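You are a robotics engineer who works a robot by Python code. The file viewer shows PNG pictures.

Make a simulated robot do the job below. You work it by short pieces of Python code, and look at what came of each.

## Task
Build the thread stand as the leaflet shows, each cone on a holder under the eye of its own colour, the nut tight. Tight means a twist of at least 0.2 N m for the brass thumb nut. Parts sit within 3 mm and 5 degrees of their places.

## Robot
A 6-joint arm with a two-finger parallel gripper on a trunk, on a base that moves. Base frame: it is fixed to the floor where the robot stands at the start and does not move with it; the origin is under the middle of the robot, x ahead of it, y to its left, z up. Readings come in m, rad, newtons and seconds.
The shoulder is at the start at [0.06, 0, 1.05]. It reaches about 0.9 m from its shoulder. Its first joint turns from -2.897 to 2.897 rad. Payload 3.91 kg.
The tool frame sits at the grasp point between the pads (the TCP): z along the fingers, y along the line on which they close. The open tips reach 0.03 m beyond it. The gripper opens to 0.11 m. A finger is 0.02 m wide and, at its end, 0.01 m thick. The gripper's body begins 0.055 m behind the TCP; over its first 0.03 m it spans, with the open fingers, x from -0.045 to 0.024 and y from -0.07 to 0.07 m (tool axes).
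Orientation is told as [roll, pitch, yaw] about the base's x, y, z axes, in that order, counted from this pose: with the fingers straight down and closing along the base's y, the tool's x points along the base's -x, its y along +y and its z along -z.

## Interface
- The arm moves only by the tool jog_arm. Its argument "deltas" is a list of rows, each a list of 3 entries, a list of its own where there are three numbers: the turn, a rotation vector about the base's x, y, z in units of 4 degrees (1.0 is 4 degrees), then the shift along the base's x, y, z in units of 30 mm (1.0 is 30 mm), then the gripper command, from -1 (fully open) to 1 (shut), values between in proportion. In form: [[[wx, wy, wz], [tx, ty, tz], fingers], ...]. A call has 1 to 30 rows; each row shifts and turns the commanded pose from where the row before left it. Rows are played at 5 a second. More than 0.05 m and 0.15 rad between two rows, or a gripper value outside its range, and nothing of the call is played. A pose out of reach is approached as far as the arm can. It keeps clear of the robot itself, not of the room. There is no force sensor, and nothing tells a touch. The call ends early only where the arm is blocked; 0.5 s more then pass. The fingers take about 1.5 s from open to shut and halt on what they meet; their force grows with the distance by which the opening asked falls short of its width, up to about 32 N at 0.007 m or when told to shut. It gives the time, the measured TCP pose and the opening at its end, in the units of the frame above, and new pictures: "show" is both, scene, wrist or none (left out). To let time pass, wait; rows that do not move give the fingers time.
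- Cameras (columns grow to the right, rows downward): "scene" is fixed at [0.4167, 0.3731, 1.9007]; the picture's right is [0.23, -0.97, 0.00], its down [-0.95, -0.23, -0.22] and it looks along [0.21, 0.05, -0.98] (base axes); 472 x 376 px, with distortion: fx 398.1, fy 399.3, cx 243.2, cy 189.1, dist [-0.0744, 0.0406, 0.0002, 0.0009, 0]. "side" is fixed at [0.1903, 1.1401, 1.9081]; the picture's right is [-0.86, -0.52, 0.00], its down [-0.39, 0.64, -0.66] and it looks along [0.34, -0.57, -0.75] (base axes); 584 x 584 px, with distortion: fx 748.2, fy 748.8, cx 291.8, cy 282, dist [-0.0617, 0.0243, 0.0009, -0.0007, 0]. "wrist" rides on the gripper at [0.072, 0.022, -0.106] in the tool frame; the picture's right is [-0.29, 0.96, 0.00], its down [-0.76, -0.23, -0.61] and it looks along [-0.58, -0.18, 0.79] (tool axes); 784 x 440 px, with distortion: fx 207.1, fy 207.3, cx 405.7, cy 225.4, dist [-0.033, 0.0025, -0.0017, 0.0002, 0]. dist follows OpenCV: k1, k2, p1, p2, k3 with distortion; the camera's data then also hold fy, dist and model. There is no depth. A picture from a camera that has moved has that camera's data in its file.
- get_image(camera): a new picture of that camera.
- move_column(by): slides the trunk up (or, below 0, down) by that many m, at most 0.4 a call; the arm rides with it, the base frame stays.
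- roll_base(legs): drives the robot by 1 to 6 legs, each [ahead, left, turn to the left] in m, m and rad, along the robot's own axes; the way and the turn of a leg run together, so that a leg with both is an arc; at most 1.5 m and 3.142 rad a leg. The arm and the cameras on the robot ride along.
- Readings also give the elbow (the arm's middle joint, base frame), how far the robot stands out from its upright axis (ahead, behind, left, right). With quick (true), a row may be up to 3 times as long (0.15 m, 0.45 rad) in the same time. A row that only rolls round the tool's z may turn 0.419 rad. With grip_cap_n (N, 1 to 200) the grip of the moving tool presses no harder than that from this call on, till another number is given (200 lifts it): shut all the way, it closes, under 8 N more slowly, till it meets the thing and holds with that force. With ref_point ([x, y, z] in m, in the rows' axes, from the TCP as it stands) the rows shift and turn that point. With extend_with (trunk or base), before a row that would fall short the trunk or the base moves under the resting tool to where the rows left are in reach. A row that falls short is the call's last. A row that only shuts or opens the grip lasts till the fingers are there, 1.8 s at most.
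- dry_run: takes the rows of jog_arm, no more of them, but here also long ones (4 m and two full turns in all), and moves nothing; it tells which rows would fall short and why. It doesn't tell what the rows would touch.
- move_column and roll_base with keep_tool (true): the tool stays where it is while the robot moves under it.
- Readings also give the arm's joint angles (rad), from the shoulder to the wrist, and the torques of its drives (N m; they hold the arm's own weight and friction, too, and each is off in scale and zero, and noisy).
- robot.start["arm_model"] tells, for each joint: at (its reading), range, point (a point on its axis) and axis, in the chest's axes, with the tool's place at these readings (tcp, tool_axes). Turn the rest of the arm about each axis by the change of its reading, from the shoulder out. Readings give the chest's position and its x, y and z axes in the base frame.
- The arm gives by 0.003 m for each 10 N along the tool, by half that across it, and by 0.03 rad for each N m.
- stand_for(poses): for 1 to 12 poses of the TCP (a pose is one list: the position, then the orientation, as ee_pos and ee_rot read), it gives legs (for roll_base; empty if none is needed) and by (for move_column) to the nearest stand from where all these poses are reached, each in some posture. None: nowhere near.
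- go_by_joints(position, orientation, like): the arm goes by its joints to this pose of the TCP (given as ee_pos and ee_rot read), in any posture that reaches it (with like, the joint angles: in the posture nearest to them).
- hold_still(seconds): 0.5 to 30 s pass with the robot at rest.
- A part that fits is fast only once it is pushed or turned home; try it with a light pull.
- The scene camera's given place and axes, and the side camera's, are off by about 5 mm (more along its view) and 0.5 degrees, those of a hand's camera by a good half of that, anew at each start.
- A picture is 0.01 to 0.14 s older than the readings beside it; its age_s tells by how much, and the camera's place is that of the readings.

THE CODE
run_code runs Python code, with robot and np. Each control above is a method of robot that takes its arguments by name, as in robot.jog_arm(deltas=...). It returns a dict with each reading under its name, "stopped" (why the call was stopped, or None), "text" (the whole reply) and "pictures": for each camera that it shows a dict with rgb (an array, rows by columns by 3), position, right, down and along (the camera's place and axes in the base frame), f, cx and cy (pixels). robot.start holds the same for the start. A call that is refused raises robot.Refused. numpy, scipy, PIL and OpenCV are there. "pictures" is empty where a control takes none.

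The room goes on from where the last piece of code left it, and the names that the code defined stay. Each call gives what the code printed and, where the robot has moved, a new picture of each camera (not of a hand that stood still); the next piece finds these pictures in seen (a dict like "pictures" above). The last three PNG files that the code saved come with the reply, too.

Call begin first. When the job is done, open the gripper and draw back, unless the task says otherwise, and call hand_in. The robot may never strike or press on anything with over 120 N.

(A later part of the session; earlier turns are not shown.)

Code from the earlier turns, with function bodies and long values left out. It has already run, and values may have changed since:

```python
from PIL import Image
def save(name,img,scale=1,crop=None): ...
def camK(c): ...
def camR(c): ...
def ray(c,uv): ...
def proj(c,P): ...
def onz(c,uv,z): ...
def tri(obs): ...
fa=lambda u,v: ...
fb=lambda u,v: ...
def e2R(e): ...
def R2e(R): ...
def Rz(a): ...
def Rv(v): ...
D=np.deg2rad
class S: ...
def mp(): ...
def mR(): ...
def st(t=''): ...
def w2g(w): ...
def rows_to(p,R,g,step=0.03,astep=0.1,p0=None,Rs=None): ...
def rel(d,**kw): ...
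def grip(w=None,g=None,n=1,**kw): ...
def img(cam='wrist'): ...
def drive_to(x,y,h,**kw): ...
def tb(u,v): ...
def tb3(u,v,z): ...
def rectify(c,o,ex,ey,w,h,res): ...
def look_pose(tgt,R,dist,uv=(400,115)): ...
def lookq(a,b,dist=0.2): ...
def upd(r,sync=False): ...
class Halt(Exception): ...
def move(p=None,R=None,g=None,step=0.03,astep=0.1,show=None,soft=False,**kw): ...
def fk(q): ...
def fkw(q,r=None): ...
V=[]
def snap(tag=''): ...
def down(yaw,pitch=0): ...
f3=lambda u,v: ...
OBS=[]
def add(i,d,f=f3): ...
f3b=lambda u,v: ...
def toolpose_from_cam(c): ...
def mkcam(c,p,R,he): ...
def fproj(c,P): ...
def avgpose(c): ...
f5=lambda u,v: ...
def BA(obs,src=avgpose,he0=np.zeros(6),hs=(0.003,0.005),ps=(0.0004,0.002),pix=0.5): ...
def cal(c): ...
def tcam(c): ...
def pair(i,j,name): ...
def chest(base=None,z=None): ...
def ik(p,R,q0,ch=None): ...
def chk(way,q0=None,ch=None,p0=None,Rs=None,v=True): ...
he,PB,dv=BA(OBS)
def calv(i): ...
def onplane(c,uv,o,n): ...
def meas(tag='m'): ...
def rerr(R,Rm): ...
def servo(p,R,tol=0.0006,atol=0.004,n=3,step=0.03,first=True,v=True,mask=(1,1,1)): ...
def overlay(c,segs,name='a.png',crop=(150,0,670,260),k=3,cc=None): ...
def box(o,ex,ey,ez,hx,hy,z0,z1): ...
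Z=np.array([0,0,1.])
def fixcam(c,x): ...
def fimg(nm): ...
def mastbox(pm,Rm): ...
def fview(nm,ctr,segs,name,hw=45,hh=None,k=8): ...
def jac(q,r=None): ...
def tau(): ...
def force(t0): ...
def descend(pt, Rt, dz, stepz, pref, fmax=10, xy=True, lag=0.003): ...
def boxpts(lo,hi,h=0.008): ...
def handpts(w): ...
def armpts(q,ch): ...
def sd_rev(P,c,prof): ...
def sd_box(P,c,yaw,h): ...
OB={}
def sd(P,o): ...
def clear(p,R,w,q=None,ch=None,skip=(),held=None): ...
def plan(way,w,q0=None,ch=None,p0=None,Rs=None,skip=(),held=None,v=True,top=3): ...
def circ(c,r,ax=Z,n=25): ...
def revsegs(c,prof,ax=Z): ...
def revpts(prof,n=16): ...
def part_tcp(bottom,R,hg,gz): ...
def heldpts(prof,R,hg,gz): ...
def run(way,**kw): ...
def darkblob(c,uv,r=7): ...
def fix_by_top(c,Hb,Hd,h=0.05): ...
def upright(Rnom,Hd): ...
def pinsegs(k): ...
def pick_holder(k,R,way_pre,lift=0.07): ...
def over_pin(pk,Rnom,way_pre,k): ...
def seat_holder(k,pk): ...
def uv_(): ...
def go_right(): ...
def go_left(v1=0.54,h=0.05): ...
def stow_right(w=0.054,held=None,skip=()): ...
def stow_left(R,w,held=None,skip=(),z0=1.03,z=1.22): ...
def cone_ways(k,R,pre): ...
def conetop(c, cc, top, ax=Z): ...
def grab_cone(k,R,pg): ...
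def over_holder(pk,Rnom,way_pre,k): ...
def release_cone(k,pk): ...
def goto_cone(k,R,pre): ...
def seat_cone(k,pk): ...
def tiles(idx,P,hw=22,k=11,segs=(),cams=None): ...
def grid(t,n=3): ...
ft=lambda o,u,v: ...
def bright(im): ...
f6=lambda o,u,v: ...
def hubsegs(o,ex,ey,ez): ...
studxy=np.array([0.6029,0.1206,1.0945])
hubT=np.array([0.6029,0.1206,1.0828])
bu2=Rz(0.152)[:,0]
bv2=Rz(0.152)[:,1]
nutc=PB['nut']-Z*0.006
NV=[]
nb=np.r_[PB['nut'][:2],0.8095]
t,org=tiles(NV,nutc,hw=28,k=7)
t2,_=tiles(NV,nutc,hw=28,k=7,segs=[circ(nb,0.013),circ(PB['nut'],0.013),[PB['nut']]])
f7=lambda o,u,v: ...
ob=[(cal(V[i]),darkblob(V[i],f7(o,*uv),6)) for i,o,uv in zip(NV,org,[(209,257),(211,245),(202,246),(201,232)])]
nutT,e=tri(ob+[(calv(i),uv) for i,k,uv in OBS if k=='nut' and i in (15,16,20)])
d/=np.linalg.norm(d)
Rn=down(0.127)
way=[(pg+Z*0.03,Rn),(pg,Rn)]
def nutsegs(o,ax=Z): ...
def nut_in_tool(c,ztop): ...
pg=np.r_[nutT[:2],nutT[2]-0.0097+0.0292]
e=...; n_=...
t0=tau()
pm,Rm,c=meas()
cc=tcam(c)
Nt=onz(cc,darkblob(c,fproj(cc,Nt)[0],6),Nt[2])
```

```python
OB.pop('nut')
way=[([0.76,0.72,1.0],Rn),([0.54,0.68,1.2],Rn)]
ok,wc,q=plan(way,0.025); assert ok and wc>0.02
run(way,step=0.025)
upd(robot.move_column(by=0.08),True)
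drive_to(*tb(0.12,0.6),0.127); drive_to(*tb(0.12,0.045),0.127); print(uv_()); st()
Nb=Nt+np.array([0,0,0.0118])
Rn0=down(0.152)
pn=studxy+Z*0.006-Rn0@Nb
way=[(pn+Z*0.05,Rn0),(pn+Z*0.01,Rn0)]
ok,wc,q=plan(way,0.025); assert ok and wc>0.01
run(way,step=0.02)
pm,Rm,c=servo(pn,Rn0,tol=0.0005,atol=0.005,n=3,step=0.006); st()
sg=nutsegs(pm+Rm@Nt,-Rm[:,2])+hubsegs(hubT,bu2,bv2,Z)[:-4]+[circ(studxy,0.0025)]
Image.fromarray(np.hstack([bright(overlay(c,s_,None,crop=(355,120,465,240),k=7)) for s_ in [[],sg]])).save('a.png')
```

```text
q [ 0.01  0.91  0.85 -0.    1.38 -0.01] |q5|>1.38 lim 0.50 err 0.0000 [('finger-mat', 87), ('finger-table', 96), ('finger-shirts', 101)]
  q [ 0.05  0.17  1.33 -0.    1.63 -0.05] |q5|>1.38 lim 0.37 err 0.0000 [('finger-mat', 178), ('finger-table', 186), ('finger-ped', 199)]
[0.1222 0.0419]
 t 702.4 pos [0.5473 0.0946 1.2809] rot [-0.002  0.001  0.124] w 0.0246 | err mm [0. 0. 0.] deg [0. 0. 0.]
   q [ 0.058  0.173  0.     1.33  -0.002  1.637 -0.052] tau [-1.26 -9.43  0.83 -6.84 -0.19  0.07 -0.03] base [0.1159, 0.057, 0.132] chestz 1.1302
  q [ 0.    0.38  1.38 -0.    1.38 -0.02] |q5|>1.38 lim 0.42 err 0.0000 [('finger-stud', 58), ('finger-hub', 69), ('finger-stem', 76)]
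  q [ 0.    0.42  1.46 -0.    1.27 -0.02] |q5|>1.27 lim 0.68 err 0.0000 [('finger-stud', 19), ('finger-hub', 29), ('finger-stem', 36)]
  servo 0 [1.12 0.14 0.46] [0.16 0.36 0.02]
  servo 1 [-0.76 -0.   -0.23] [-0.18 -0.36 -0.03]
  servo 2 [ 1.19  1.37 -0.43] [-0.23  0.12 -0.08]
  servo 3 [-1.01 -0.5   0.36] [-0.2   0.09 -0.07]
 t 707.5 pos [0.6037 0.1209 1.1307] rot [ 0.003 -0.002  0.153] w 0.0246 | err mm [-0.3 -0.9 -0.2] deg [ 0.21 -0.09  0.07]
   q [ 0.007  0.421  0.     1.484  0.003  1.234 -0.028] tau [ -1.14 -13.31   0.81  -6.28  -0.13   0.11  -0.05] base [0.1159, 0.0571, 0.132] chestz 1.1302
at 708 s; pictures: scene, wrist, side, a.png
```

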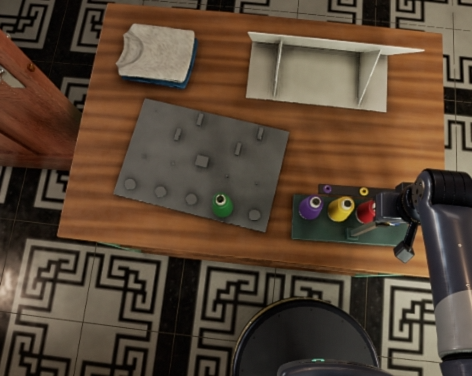

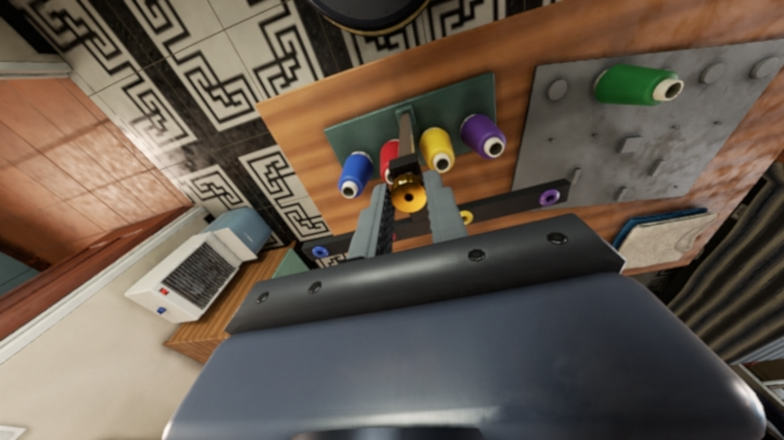

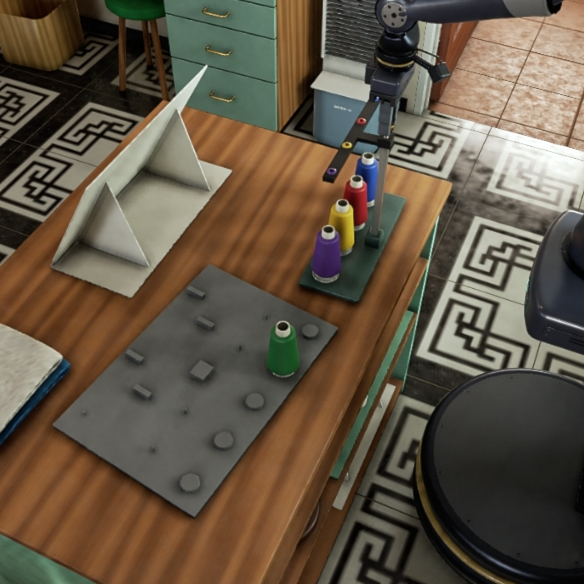

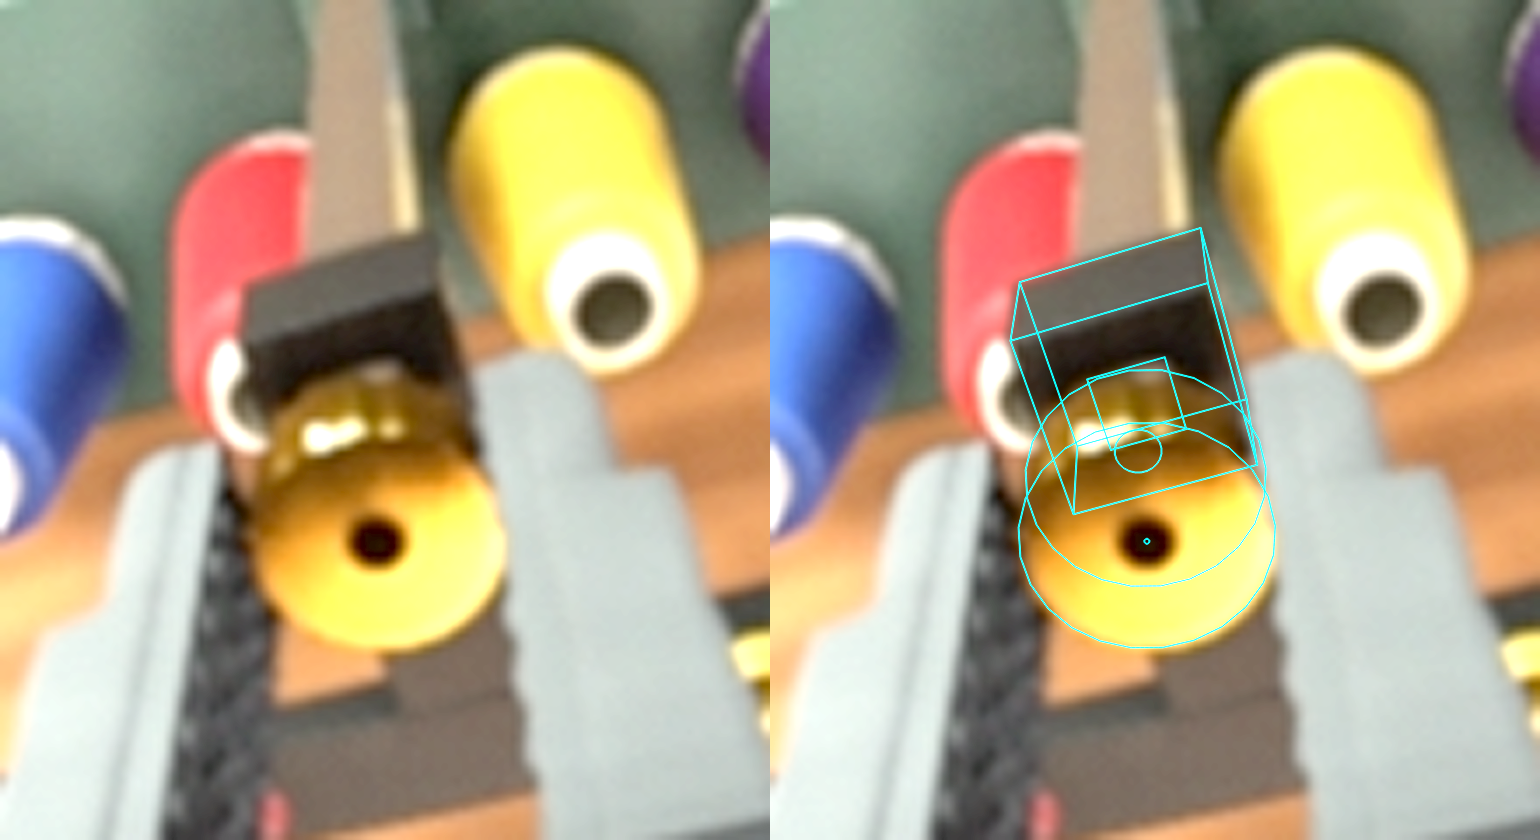

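```python
def spin(a,dz=0.,rate=0.25,**kw):
    # turn about the tool's own axis; a>0 is clockwise seen from above
    n=int(np.ceil(abs(a)/rate)); axv=S.R[:,2]
    row=[list(map(float,axv*a/n/D(4))),[0.,0.,float(dz/n/0.03)],float(S.g)]
    for i in range(0,n,30):
        r=robot.jog_arm(deltas=[row]*min(30,n-i),**kw); upd(r)
        if r['bad']: raise Halt(r['text'])
    S.R=Rv(axv*a)@S.R; S.p=S.p+Z*dz
def q7(): return S.r['joint angles'][6]
spin(-2.85-q7()); st()
def centre(xy,z,tol=0.0005,n=8,ref=None):
    ref=Nb if ref is None else ref
    for k in range(n):
        pm,Rm,c=meas(); e=np.r_[xy,z]-(pm+Rm@ref); tilt=np.cross(Rm[:,2],-Z)
        print(' c',k,np.round(e*1000,2),np.round(np.rad2deg(tilt[:2]),2))
        if np.linalg.norm(e[:2])<tol and abs(e[2])<0.0012: break
        move(S.p+e*0.55,(Rv(tilt*0.5) if np.linalg.norm(tilt)>0.007 else np.eye(3))@S.R)
    return pm,Rm,c
pm,Rm,c=centre(studxy[:2],studxy[2]+0.003)
t_f=tau()
for k in range(8):
    e=studxy-(pm+Rm@Nb); rel([e[0]*0.3,e[1]*0.3,-0.0012]); pm,Rm,c=meas(); F=force(t_f)
    print(np.round((pm+Rm@Nb)*1000,1),'lag',np.round((pm-S.p)*1000,1),np.round(F,1))
    if F[2]<-3.5: break
sg=nutsegs(pm+Rm@Nt,-Rm[:,2])+hubsegs(hubT,bu2,bv2,Z)[:-4]+[circ(studxy,0.0025)]
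Image.fromarray(np.hstack([bright(overlay(c,s_,None,crop=(355,120,465,240),k=7)) for s_ in [[],sg]])).save('a.png')
fview('side',studxy,sg,'b.png',25,30,12);
```

```text
t 710.4 pos [0.603  0.1224 1.1322] rot [ 0.001 -0.001  2.976] w 0.0246 | err mm [-1.   0.6  1.3] deg [-0.03  0.06  0.13]
   q [ 0.003  0.422  0.     1.478  0.002  1.243 -2.85 ] tau [ -0.51 -13.75   0.79  -6.2   -0.08   0.13  -0.01] base [0.1159, 0.0571, 0.132] chestz 1.1302
 c 0 [-0.62 -1.14 -3.91] [-0.01 -0.11]
 c 1 [ 0.1   0.64 -0.36] [-0.04 -0.16]
 c 2 [ 0.09  0.73 -0.4 ] [-0.04 -0.16]
 c 3 [-0.35 -0.34 -0.82] [-0.02 -0.08]
[ 602.5  121.2 1096.1] lag [-0.9 -0.5 -0.4] [-0.2  0.4 -1.8]
[ 602.5  121.2 1096. ] lag [-1.  -0.3  0.6] [ 0.2  0.7 -3.4]
[ 602.5  120.8 1094.8] lag [-1.1 -0.7  0.6] [ 1.  -0.3 -2.2]
[ 602.4  121.3 1094.2] lag [-1.3 -0.1  1.2] [ 0.2 -0.  -2.2]
[ 602.7  120.7 1091.6] lag [-1.1 -0.5 -0.2] [ 0.5  1.1 -0.7]
[ 602.6  120.6 1091.6] lag [-1.3 -0.5  1. ] [ 0.7  1.  -4.5]
at 715 s; pictures: scene, wrist, side, a.png, b.png
```

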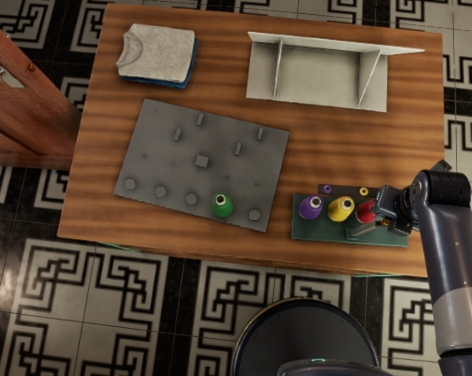

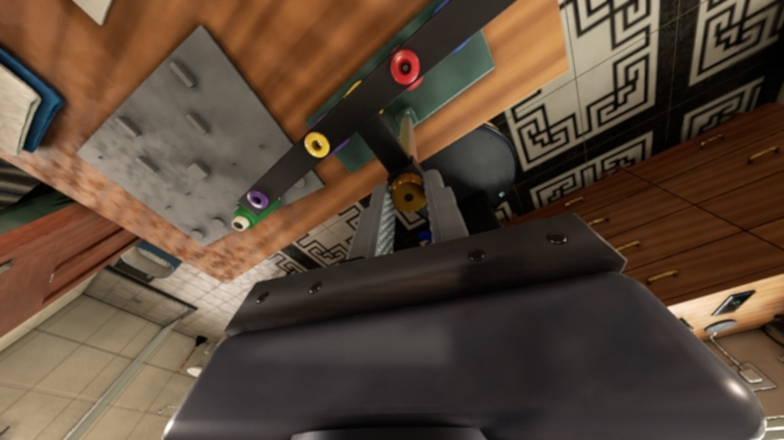

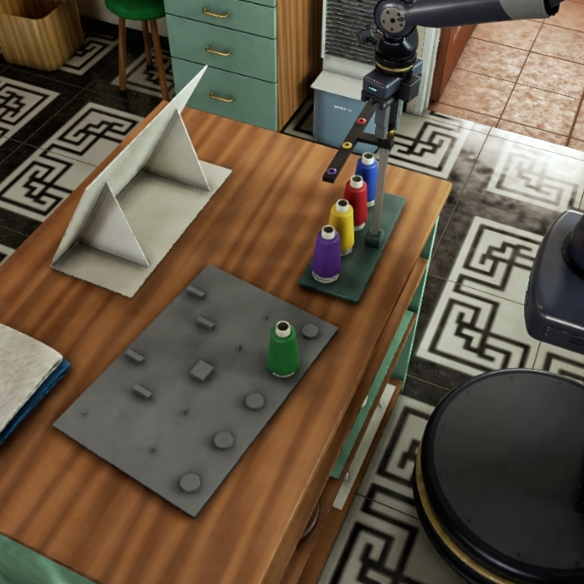

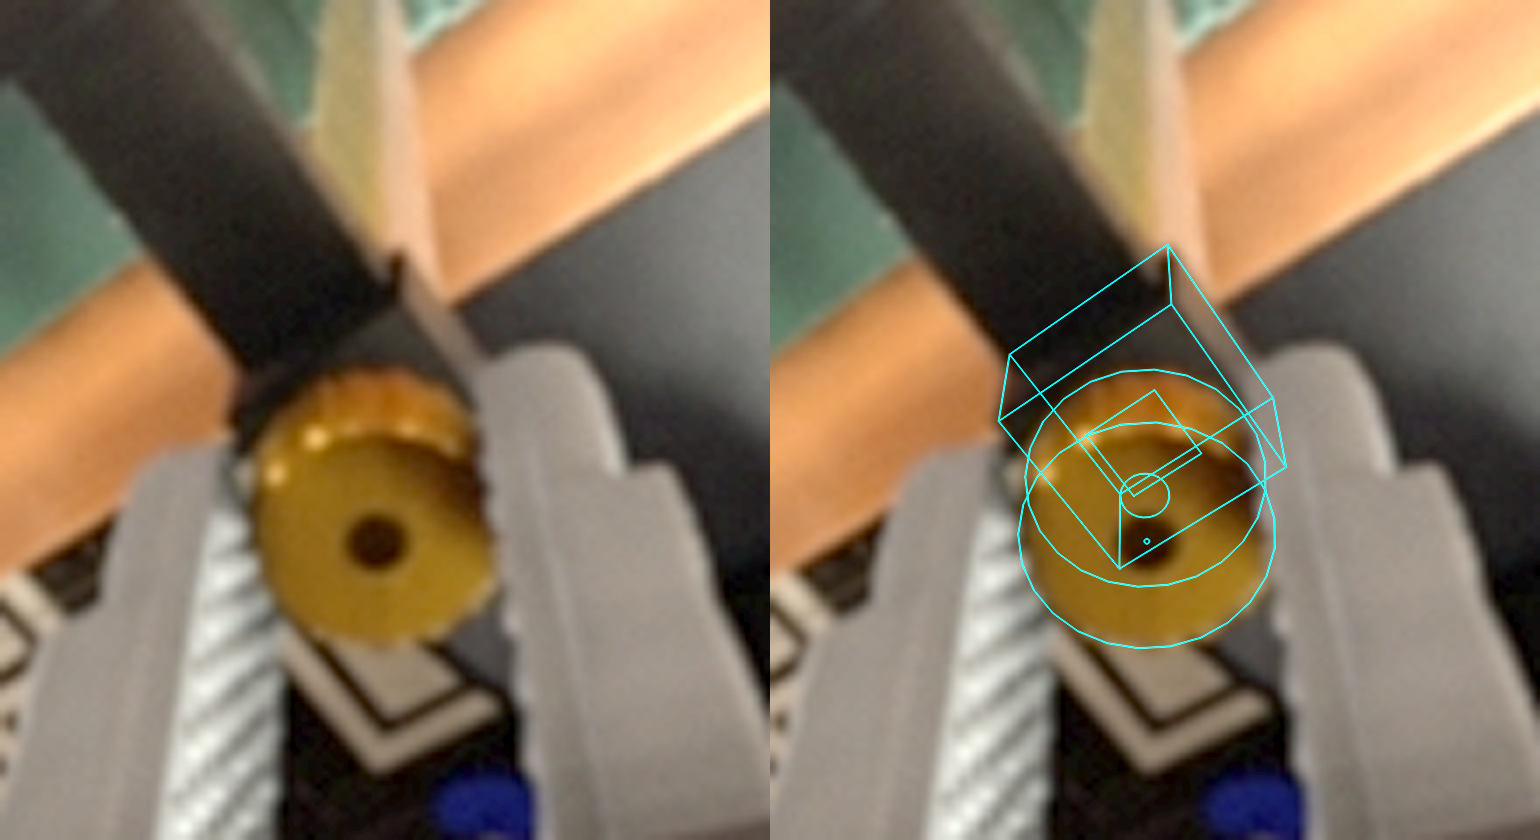

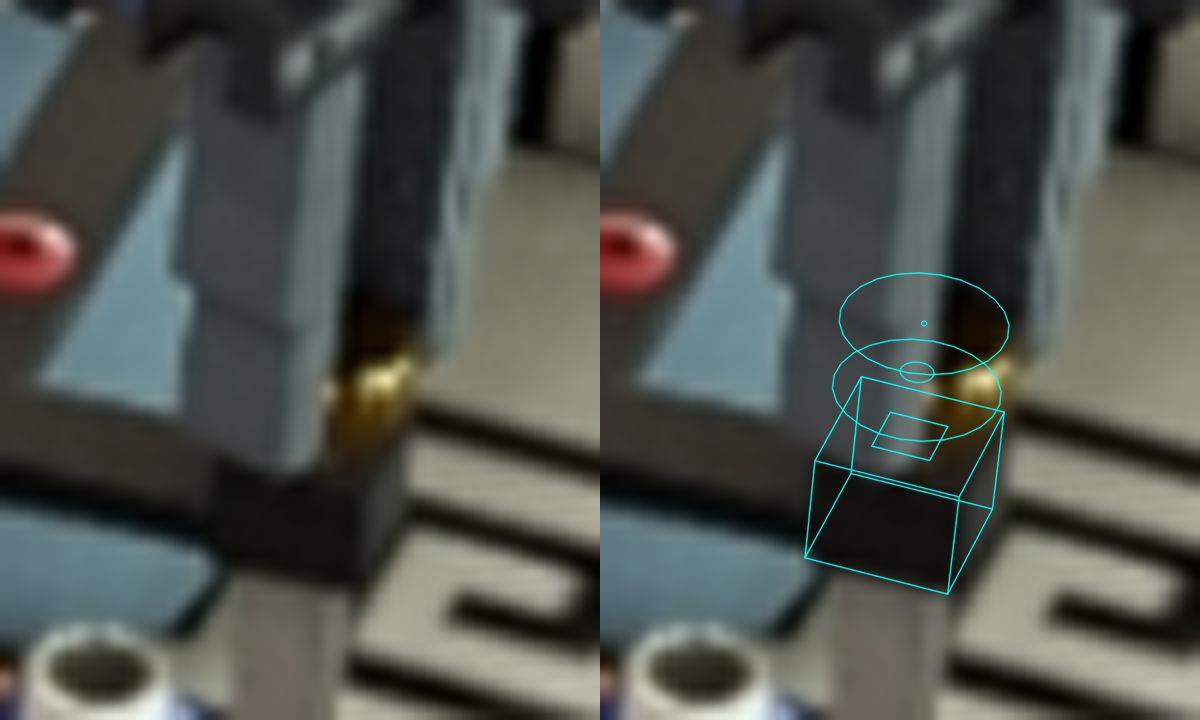

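```python
import inspect
print(S.p, mp(), q7(), S.r.keys())
```

```text
[0.6042 0.1211 1.1212] [0.6027 0.1209 1.1224] -2.847 dict_keys(['stopped', 'text', 'clock', 'ee_pos', 'ee_rot', 'width', 'joint angles', 'joint torques', 'elbow', "joints allow a turn about the tool's z of", 'trunk travel left (down, up)', 'robot x, y, heading', 'stands out', 'chest position', 'chest axes', 'pictures', 'bad'])
at 715 s; pictures: none, as the robot has not moved
```

```python
def rep(tag=''):
    pm,Rm,c=meas()
    nb=pm+Rm@Nb
    print(tag,'q7 %.3f'%q7(),'nb',np.round(nb*1000,2),'cmd z %.2f'%((S.p+S.R@Nb)[2]*1000),'F',np.round(force(t_f),1),'t7 %.3f'%tau()[-1],'w %.4f'%S.r['width'],'lag',np.round(np.rad2deg(rerr(S.R,Rm)),2))
    return c
c=rep('start')
for i in range(4):
    spin(0.5,0.0)
    c=rep(str(i))
print(S.r['text'])
```

```text
start q7 -2.847 nb [ 602.64  120.6  1091.59] cmd z 1090.56 F [ 0.7  1.  -4.5] t7 -0.090 w 0.0246 lag [-0.04 -0.09  0.08]
0 q7 -2.351 nb [ 602.63  120.2  1091.77] cmd z 1090.56 F [-0.   1.  -5.4] t7 -0.010 w 0.0246 lag [-0.12 -0.01 -0.03]
1 q7 -1.855 nb [ 603.53  120.24 1091.74] cmd z 1090.56 F [-0.2  1.  -5. ] t7 -0.100 w 0.0246 lag [-0.09  0.13 -0.26]
2 q7 -1.349 nb [ 603.15  120.86 1091.96] cmd z 1090.56 F [ 2.3  1.6 -6.1] t7 0.000 w 0.0246 lag [-0.02  0.05 -0.05]
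3 q7 -0.852 nb [ 602.79  120.85 1091.55] cmd z 1090.56 F [ 2.   1.4 -3.5] t7 -0.050 w 0.0246 lag [ 0.05  0.08 -0.17]
clock: 717.9
ee_pos: [0.6034, 0.1205, 1.1221]
ee_rot: [-0.002, 0.0, 0.977]
width: 0.0246
joint angles: [0.005, 0.428, 0.0, 1.501, -0.002, 1.21, -0.852]
joint torques: [-1.7, -13.28, 0.85, -5.69, 0.22, -0.24, -0.05]
elbow: [0.2992, 0.0837, 1.4749]
joints allow a turn about the tool's z of: [3.84, -2.094]
trunk travel left (down, up): [-0.57, 0.02]
robot x, y, heading: [0.1159, 0.0571, 0.132]
stands out: [0.547, 0.296, 0.296, 0.296]
chest position: [0.119, 0.059, 1.1302]
chest axes: [[0.9915, 0.1301, -0.0005], [-0.1301, 0.9915, -0.0003], [0.0004, 0.0003, 1.0]]
at 718 s; pictures: scene, wrist, side
```

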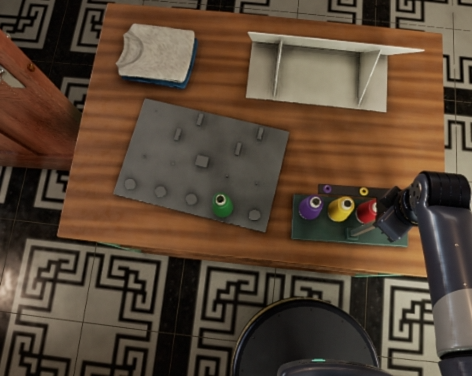

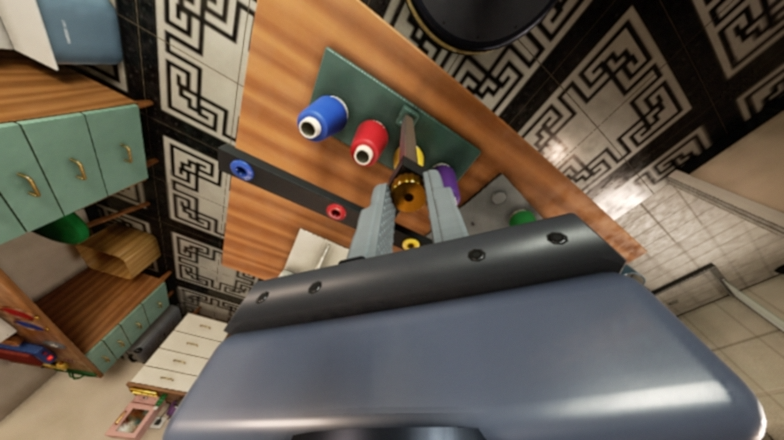

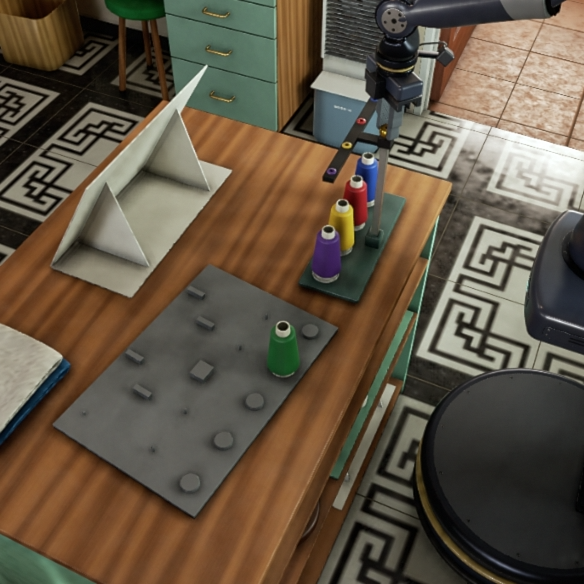

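```python
for i in range(7):
    spin(0.5,-0.0001)
    c=rep(str(i))
```

```text
0 q7 -0.349 nb [ 603.22  120.65 1091.66] cmd z 1090.46 F [ 2.6  1.5 -3.3] t7 -0.080 w 0.0246 lag [ 0.18  0.01 -0.25]
1 q7 0.154 nb [ 603.05  120.99 1092.02] cmd z 1090.36 F [ 2.8 -1.5 -3.1] t7 -0.070 w 0.0246 lag [ 0.13 -0.03 -0.  ]
2 q7 0.656 nb [ 602.25  120.71 1091.  ] cmd z 1090.26 F [ 3.6 -1.9 -5.7] t7 -0.040 w 0.0246 lag [ 0.16 -0.14  0.09]
3 q7 1.150 nb [ 602.89  120.67 1090.16] cmd z 1090.16 F [ 4.5 -2.  -4.1] t7 -0.090 w 0.0246 lag [ 0.18 -0.27 -0.22]
4 q7 1.646 nb [ 603.2   121.45 1090.82] cmd z 1090.06 F [ 1.7 -2.2 -5.7] t7 -0.040 w 0.0246 lag [ 0.   -0.17 -0.26]
5 q7 2.145 nb [ 603.21  120.82 1090.59] cmd z 1089.96 F [ 1.3 -2.  -5.5] t7 -0.030 w 0.0246 lag [-0.09 -0.2  -0.2 ]
6 q7 2.646 nb [ 603.21  120.67 1090.92] cmd z 1089.86 F [ 1.4 -1.9 -5.6] t7 -0.010 w 0.0246 lag [-0.27 -0.2  -0.04]
at 723 s; pictures: scene, wrist, side
```

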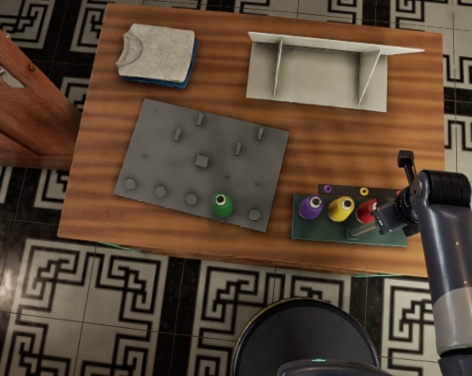

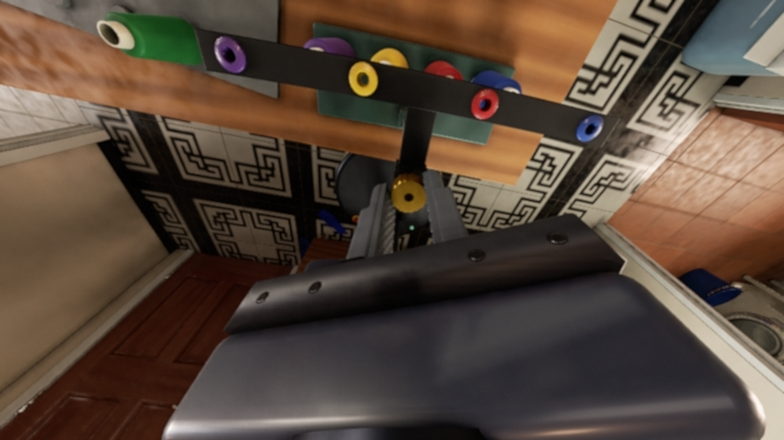

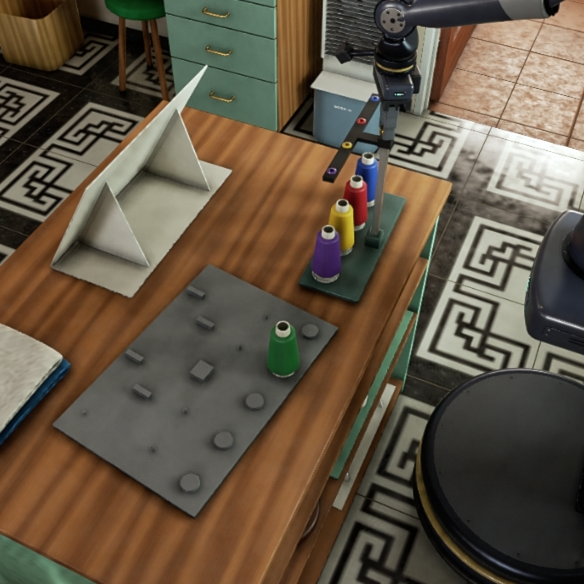

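```python
spin(0.2,0)
c=rep('end')
z0=S.p[2]
for i in range(6):
    rel([0,0,0.001])
    c=rep('up%d'%i)
    if force(t_f)[2]>3.0: break
```

```text
end q7 2.841 nb [ 603.62  121.14 1090.69] cmd z 1089.86 F [ 1.4 -1.9 -5.4] t7 -0.020 w 0.0246 lag [-0.32 -0.11 -0.25]
up0 q7 2.847 nb [ 603.55  121.33 1090.69] cmd z 1090.86 F [ 1.1 -0.3 -3.6] t7 -0.020 w 0.0246 lag [-0.15 -0.12 -0.06]
up1 q7 2.845 nb [ 603.5  121.2 1090.7] cmd z 1091.86 F [-0.4 -1.7  0.6] t7 -0.140 w 0.0246 lag [-0.24 -0.12 -0.14]
up2 q7 2.843 nb [ 603.56  121.11 1090.71] cmd z 1092.86 F [-0.4 -2.2  3.6] t7 -0.150 w 0.0246 lag [-0.24 -0.15 -0.14]
at 725 s; pictures: scene, wrist, side
```

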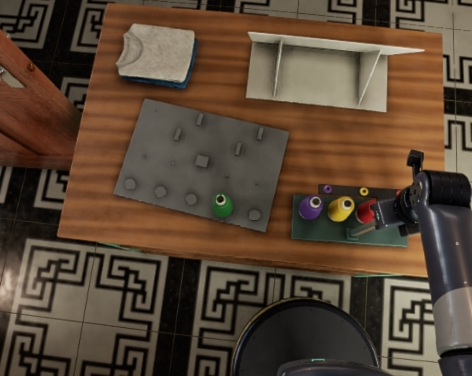

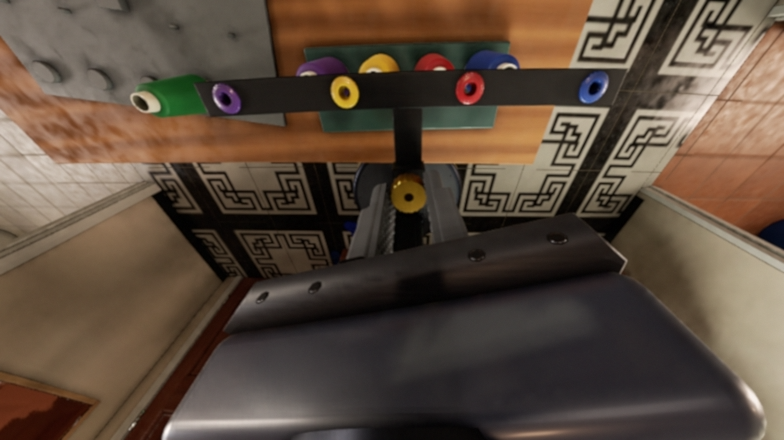

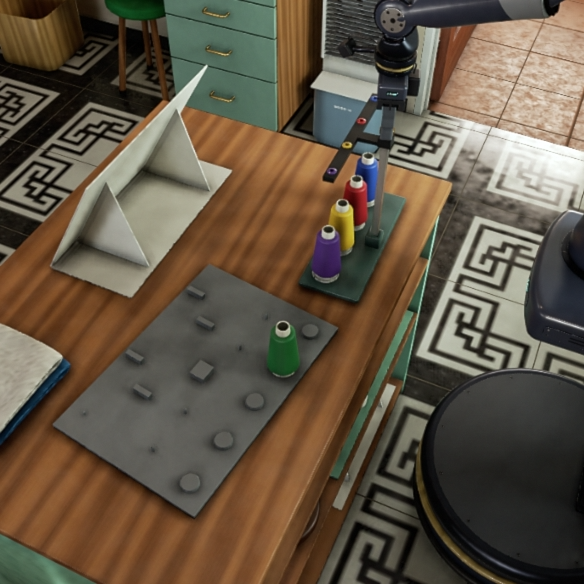

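```python
rel([0,0,-0.0018])
c0=rep('neutral')
grip(0.036,n=2)
c1=rep('open')
from PIL import Image
def crop(c,box=(350,140,470,250),k=5):
    return Image.fromarray(c['rgb']).crop(box).resize(((box[2]-box[0])*k,(box[3]-box[1])*k),Image.LANCZOS)
def strip(cs,name,box=(350,140,470,250),k=5):
    ims=[crop(c,box,k) for c in cs]; W=sum(i.width for i in ims); o=Image.new('RGB',(W,ims[0].height)); x=0
    for i in ims: o.paste(i,(x,0)); x+=i.width
    o=Image.fromarray((255*(np.array(o)/255.)**0.7).astype(np.uint8)); o.save(name)
strip([c0,c1],'n.png')
```

```text
neutral q7 2.843 nb [ 603.59  121.08 1090.7 ] cmd z 1091.06 F [ 1.3 -2.3 -0.9] t7 -0.140 w 0.0246 lag [-0.26 -0.12 -0.15]
open q7 2.847 nb [ 603.19  120.48 1091.23] cmd z 1091.06 F [ 1.1 -0.3 -2.3] t7 -0.040 w 0.0355 lag [ 0.06 -0.1  -0.18]
at 726 s; pictures: scene, wrist, side, n.png
```

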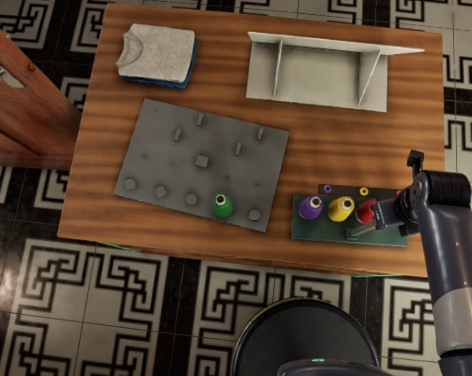

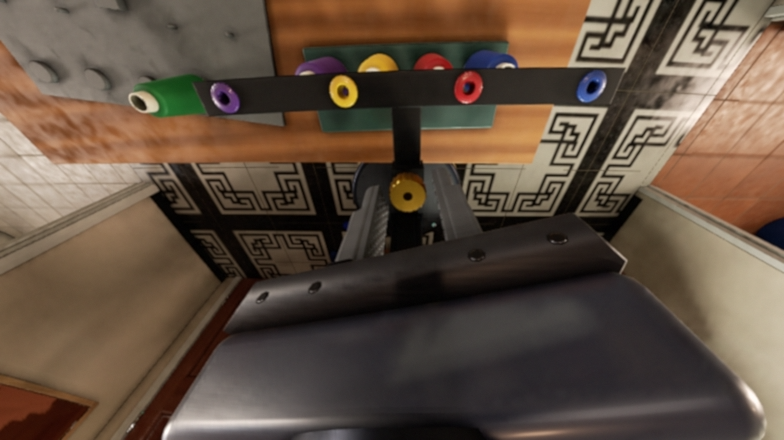

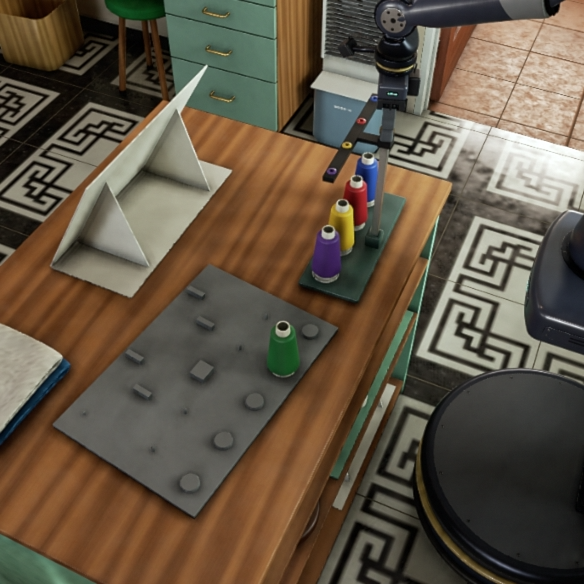

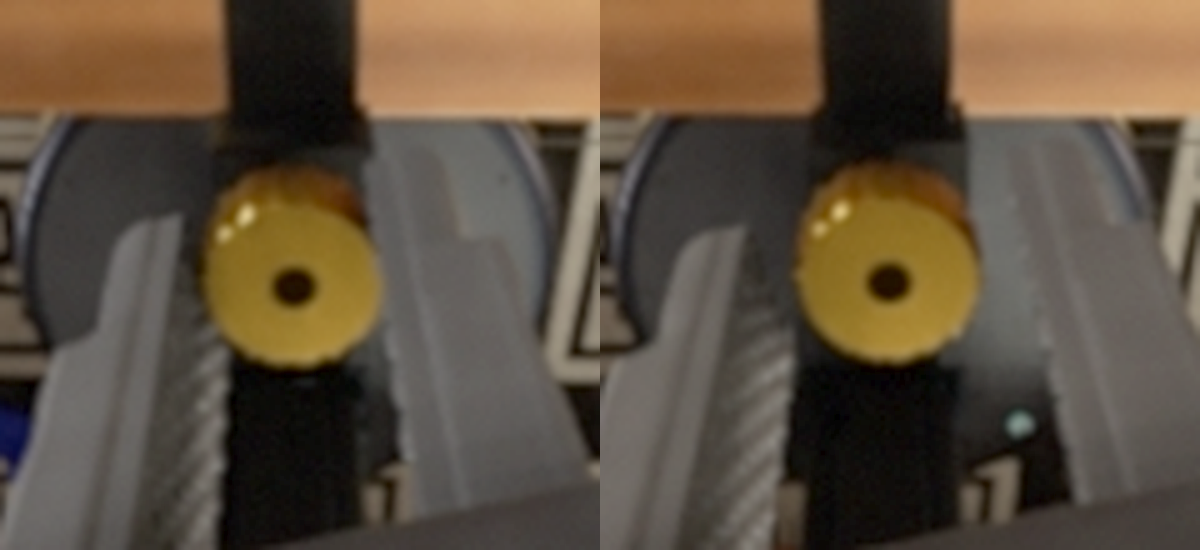

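```python
def back_and_measure(guess,n=4,target=-2.85):
    a=(target-q7())/n; cs=[]
    cs.append(meas()[2])
    for i in range(n):
        spin(a,0,rate=0.35); cs.append(meas()[2])
    A=np.zeros((3,3));b=np.zeros(3);L=[]
    for c in cs:
        cc=cal(c); uv=darkblob(c,fproj(cc,guess)[0],6); P=onz(cc,uv,guess[2]); d=P-cc['position']; d/=np.linalg.norm(d)
        M=np.eye(3)-np.outer(d,d); A+=M; b+=M@cc['position']; L.append((M,cc['position']))
    X=np.linalg.solve(A,b)
    print('nut top',np.round(X*1000,2),'res',[round(float(np.linalg.norm(M@(X-o)))*1000,2) for M,o in L])
    return X,cs
X,cs=back_and_measure(np.array([0.6030,0.1207,1.1025]))
strip(cs,'n.png',k=3)
rep('back')
hist=[(5.69,X)]
```

```text
nut top [ 603.13  120.99 1102.65] res [0.44, 0.28, 0.55, 0.19, 0.54]
back q7 -2.855 nb [ 602.58  120.83 1090.59] cmd z 1091.06 F [ 1.  -0.9 -1.9] t7 -0.090 w 0.0355 lag [-0.13 -0.41 -0.29]
at 732 s; pictures: scene, wrist, side, n.png
```

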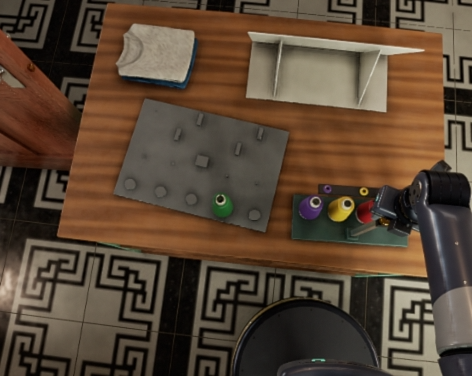

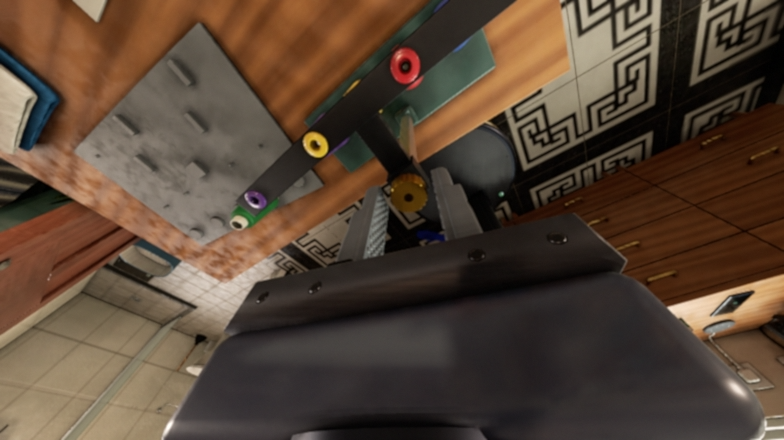

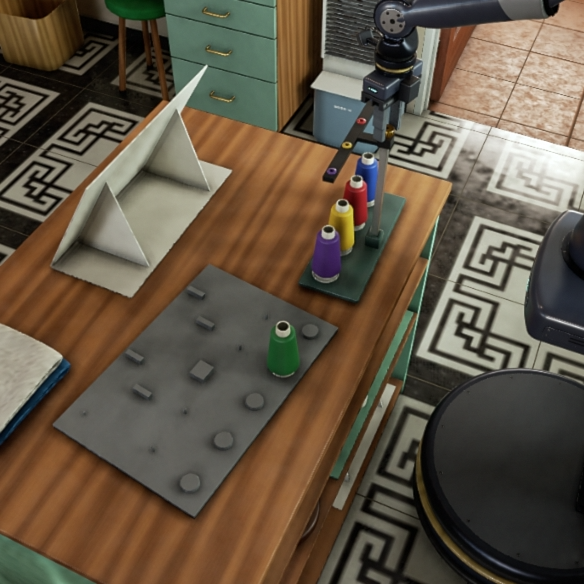

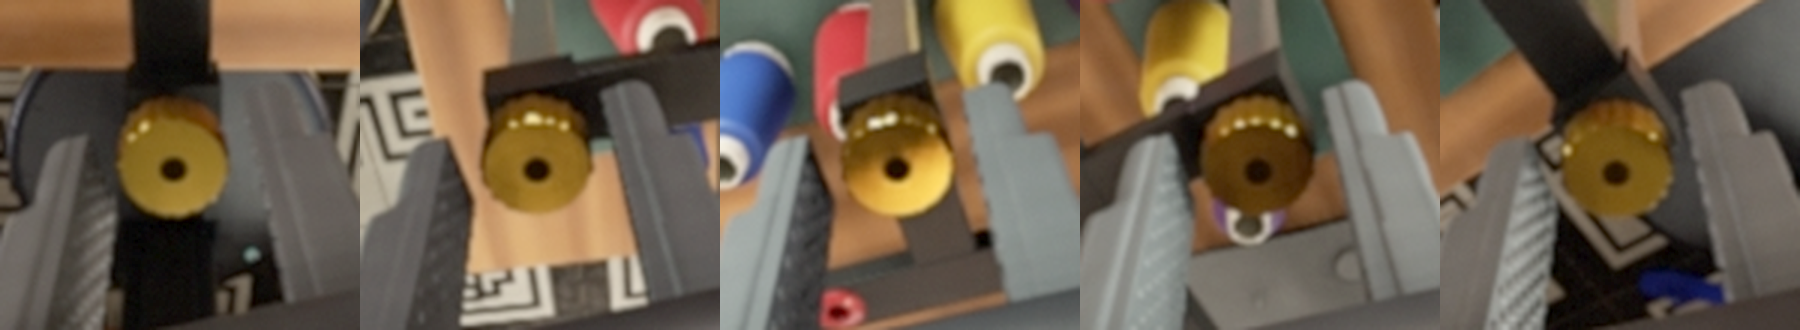

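```python
NTz=0.0208
def stroke(X,pitch=0.001,cap=15,chunk=0.5,tlim=0.16,end=2.85,v=True):
    # X: nut top in world
    ref=np.array([-0.0002,0.0001,NTz])
    centre(X[:2],X[2],tol=0.0007,n=4,ref=ref)
    grip(g=1,grip_cap_n=cap)
    pm,Rm,c=meas(); z0=pm[2]; print('grip w',S.r['width'],'top by tool %.2f'%((pm+Rm@ref)[2]*1000),'F',np.round(force(t_f),1))
    rel([0,0,(pm[2]-S.p[2])*0.5-0.0003])
    tot=0; log=[]
    while q7()<end-0.03:
        a=min(chunk,end-q7()); spin(a,-pitch*a/(2*np.pi)); tot+=a
        F=force(t_f); t=tau()[-1]; log.append((q7(),mp()[2]-z0,F[2],t))
        if t>tlim: print('torque!'); break
        if F[2]<-7: rel([0,0,0.0007])
        if F[2]>1.5: rel([0,0,-0.0007])
    L=np.array(log)
    print('q7',np.round(L[:,0],2)); print('dz',np.round(L[:,1]*1000,1)); print('Fz',np.round(L[:,2],1)); print('t7',np.round(L[:,3],2))
    pm,Rm,c=meas(); print('drop %.2f mm over %.2f rad'%((z0-pm[2])*1000,tot),'w',S.r['width'])
    return tot,z0-pm[2],L[-1,3]>tlim
tot,dz,hit=stroke(X)
if not hit:
    grip(0.036,n=2)
    X,cs=back_and_measure(X-Z*dz); hist.append((tot,X)); strip(cs,'n.png',k=3)
```

```text
c 0 [0.45 0.22 2.25] [-0.11 -0.41]
 c 1 [0.63 0.28 1.06] [-0.24  0.17]
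grip w 0.0235 top by tool 1101.47 F [ 1.3 -1.6 -0.3]
q7 [-2.35 -1.85 -1.35 -0.85 -0.35  0.15  0.65  1.16  1.66  2.15  2.65  2.84]
dz [-0.3 -0.4 -0.4 -0.8 -0.9 -1.  -0.2 -0.3 -0.4 -0.5 -0.5 -0.6]
Fz [-0.5 -0.2 -0.3 -0.6 -0.2 -0.4  2.1 -0.5 -1.2 -2.8 -1.3 -0.6]
t7 [ 0.   -0.09 -0.1  -0.03 -0.06 -0.04 -0.05 -0.09 -0.02 -0.06 -0.07 -0.05]
drop 1.09 mm over 5.70 rad w 0.0235
nut top [ 602.97  120.61 1100.19] res [0.29, 0.27, 0.52, 0.24, 0.33]
at 751 s; pictures: scene, wrist, side, n.png
```

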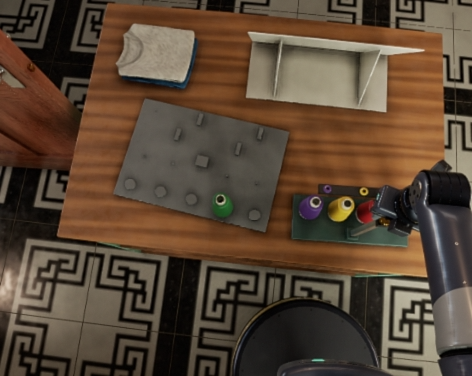

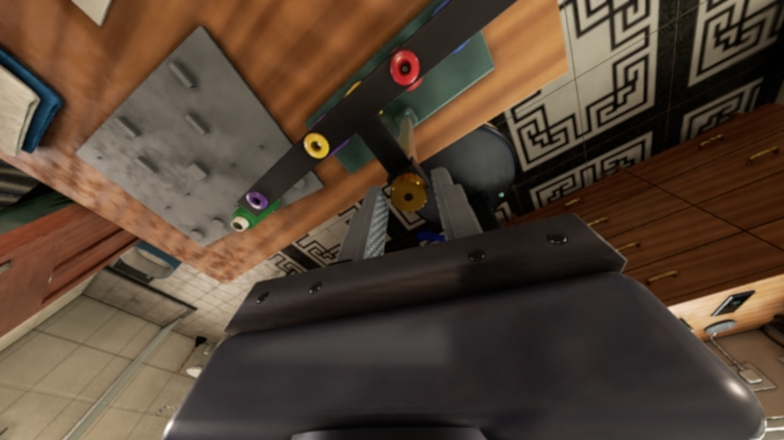

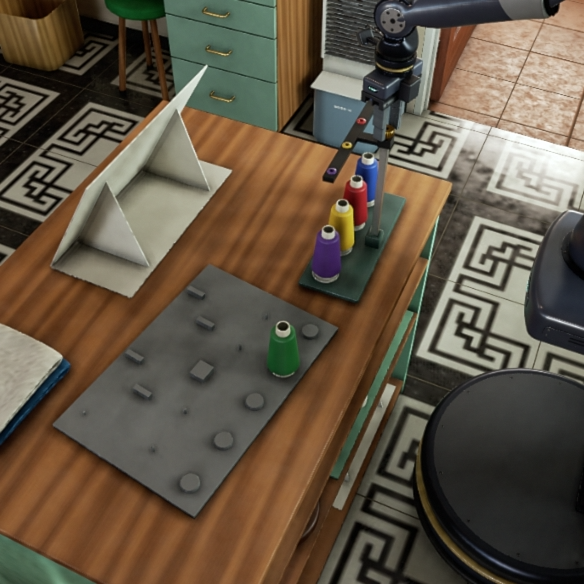

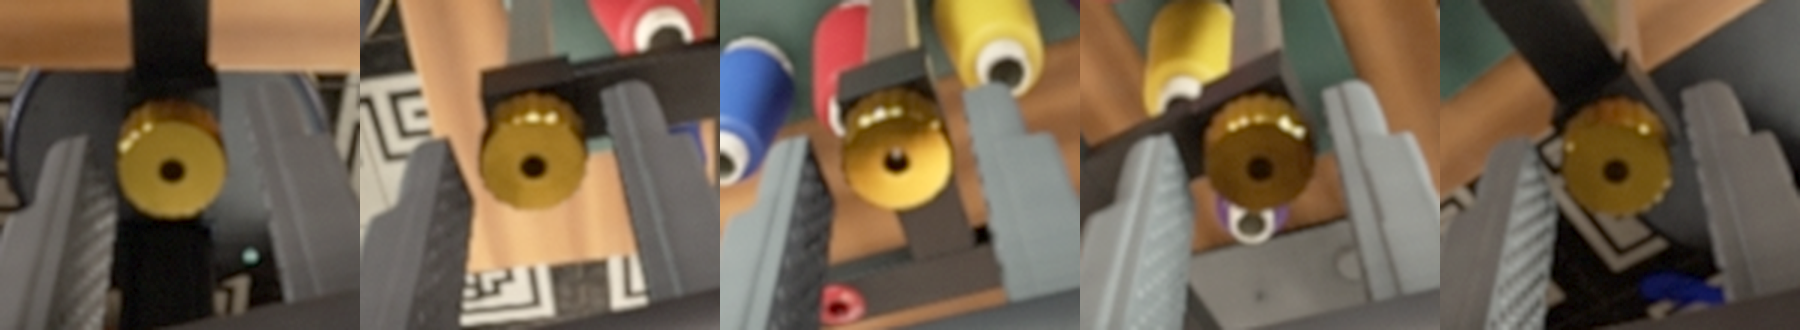

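```python
for k in range(2):
    tot,dz,hit=stroke(X,pitch=0.00125)
    if hit: break
    grip(0.036,n=2)
    X,cs=back_and_measure(X-Z*0.0012); hist.append((tot,X)); strip(cs,'n.png',k=3)
```

```text
c 0 [-1.22  0.5  -0.12] [ 0.14 -0.07]
 c 1 [ 0.76 -0.83 -0.88] [ 0.07 -0.17]
 c 2 [-0.19  0.57 -0.17] [ 0.1  -0.12]
grip w 0.0244 top by tool 1100.52 F [ 0.9 -2.4 -0.3]
q7 [-2.34 -1.84 -1.35 -0.84 -0.34  0.16  0.65  1.15  1.65  2.15  2.65  2.85]
dz [ 0.2  0.3 -0.6 -0.6 -1.  -1.1 -0.6 -0.7 -0.8 -1.5 -1.6 -1.6]
Fz [-0.  -0.4 -1.   0.2  2.  -0.4 -0.6 -2.5 -0.3 -0.3 -0.4 -0.5]
t7 [-0.12 -0.01  0.   -0.01 -0.07 -0.01 -0.01  0.01 -0.01 -0.05 -0.05 -0.05]
drop 1.56 mm over 5.70 rad w 0.0236
nut top [ 602.58  120.49 1099.69] res [1.29, 0.76, 0.7, 0.55, 0.66]
 c 0 [ 0.11  1.6  -0.15] [ 0.24 -0.06]
 c 1 [-1.02 -1.53  0.24] [ 0.2  -0.09]
 c 2 [ 1.06 -0.18  0.15] [0.14 0.04]
 c 3 [-0.68  0.18 -0.74] [ 0.24 -0.02]
grip w 0.0247 top by tool 1099.08 F [ 1.3 -2.5 -0.1]
q7 [-2.34 -1.84 -1.34 -0.84 -0.34  0.16  0.66  1.15  1.66  2.15  2.65  2.85]
dz [-0.9 -0.3 -0.2 -0.3 -0.4 -0.4  0.6  0.5  0.5 -1.  -1.1 -1.1]
Fz [ 2.1 -0.2 -0.2 -0.5  0.  -0.7  2.9  0.1 -0.4 -0.4 -0.7 -0.4]
t7 [-0.05 -0.03 -0.12 -0.13 -0.01  0.   -0.11 -0.04 -0.05 -0.04 -0.13 -0.01]
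drop 1.45 mm over 5.70 rad w 0.0234
nut top [ 603.34  120.6  1099.16] res [0.38, 0.11, 0.72, 0.24, 0.34]
at 791 s; pictures: scene, wrist, side, n.png
```

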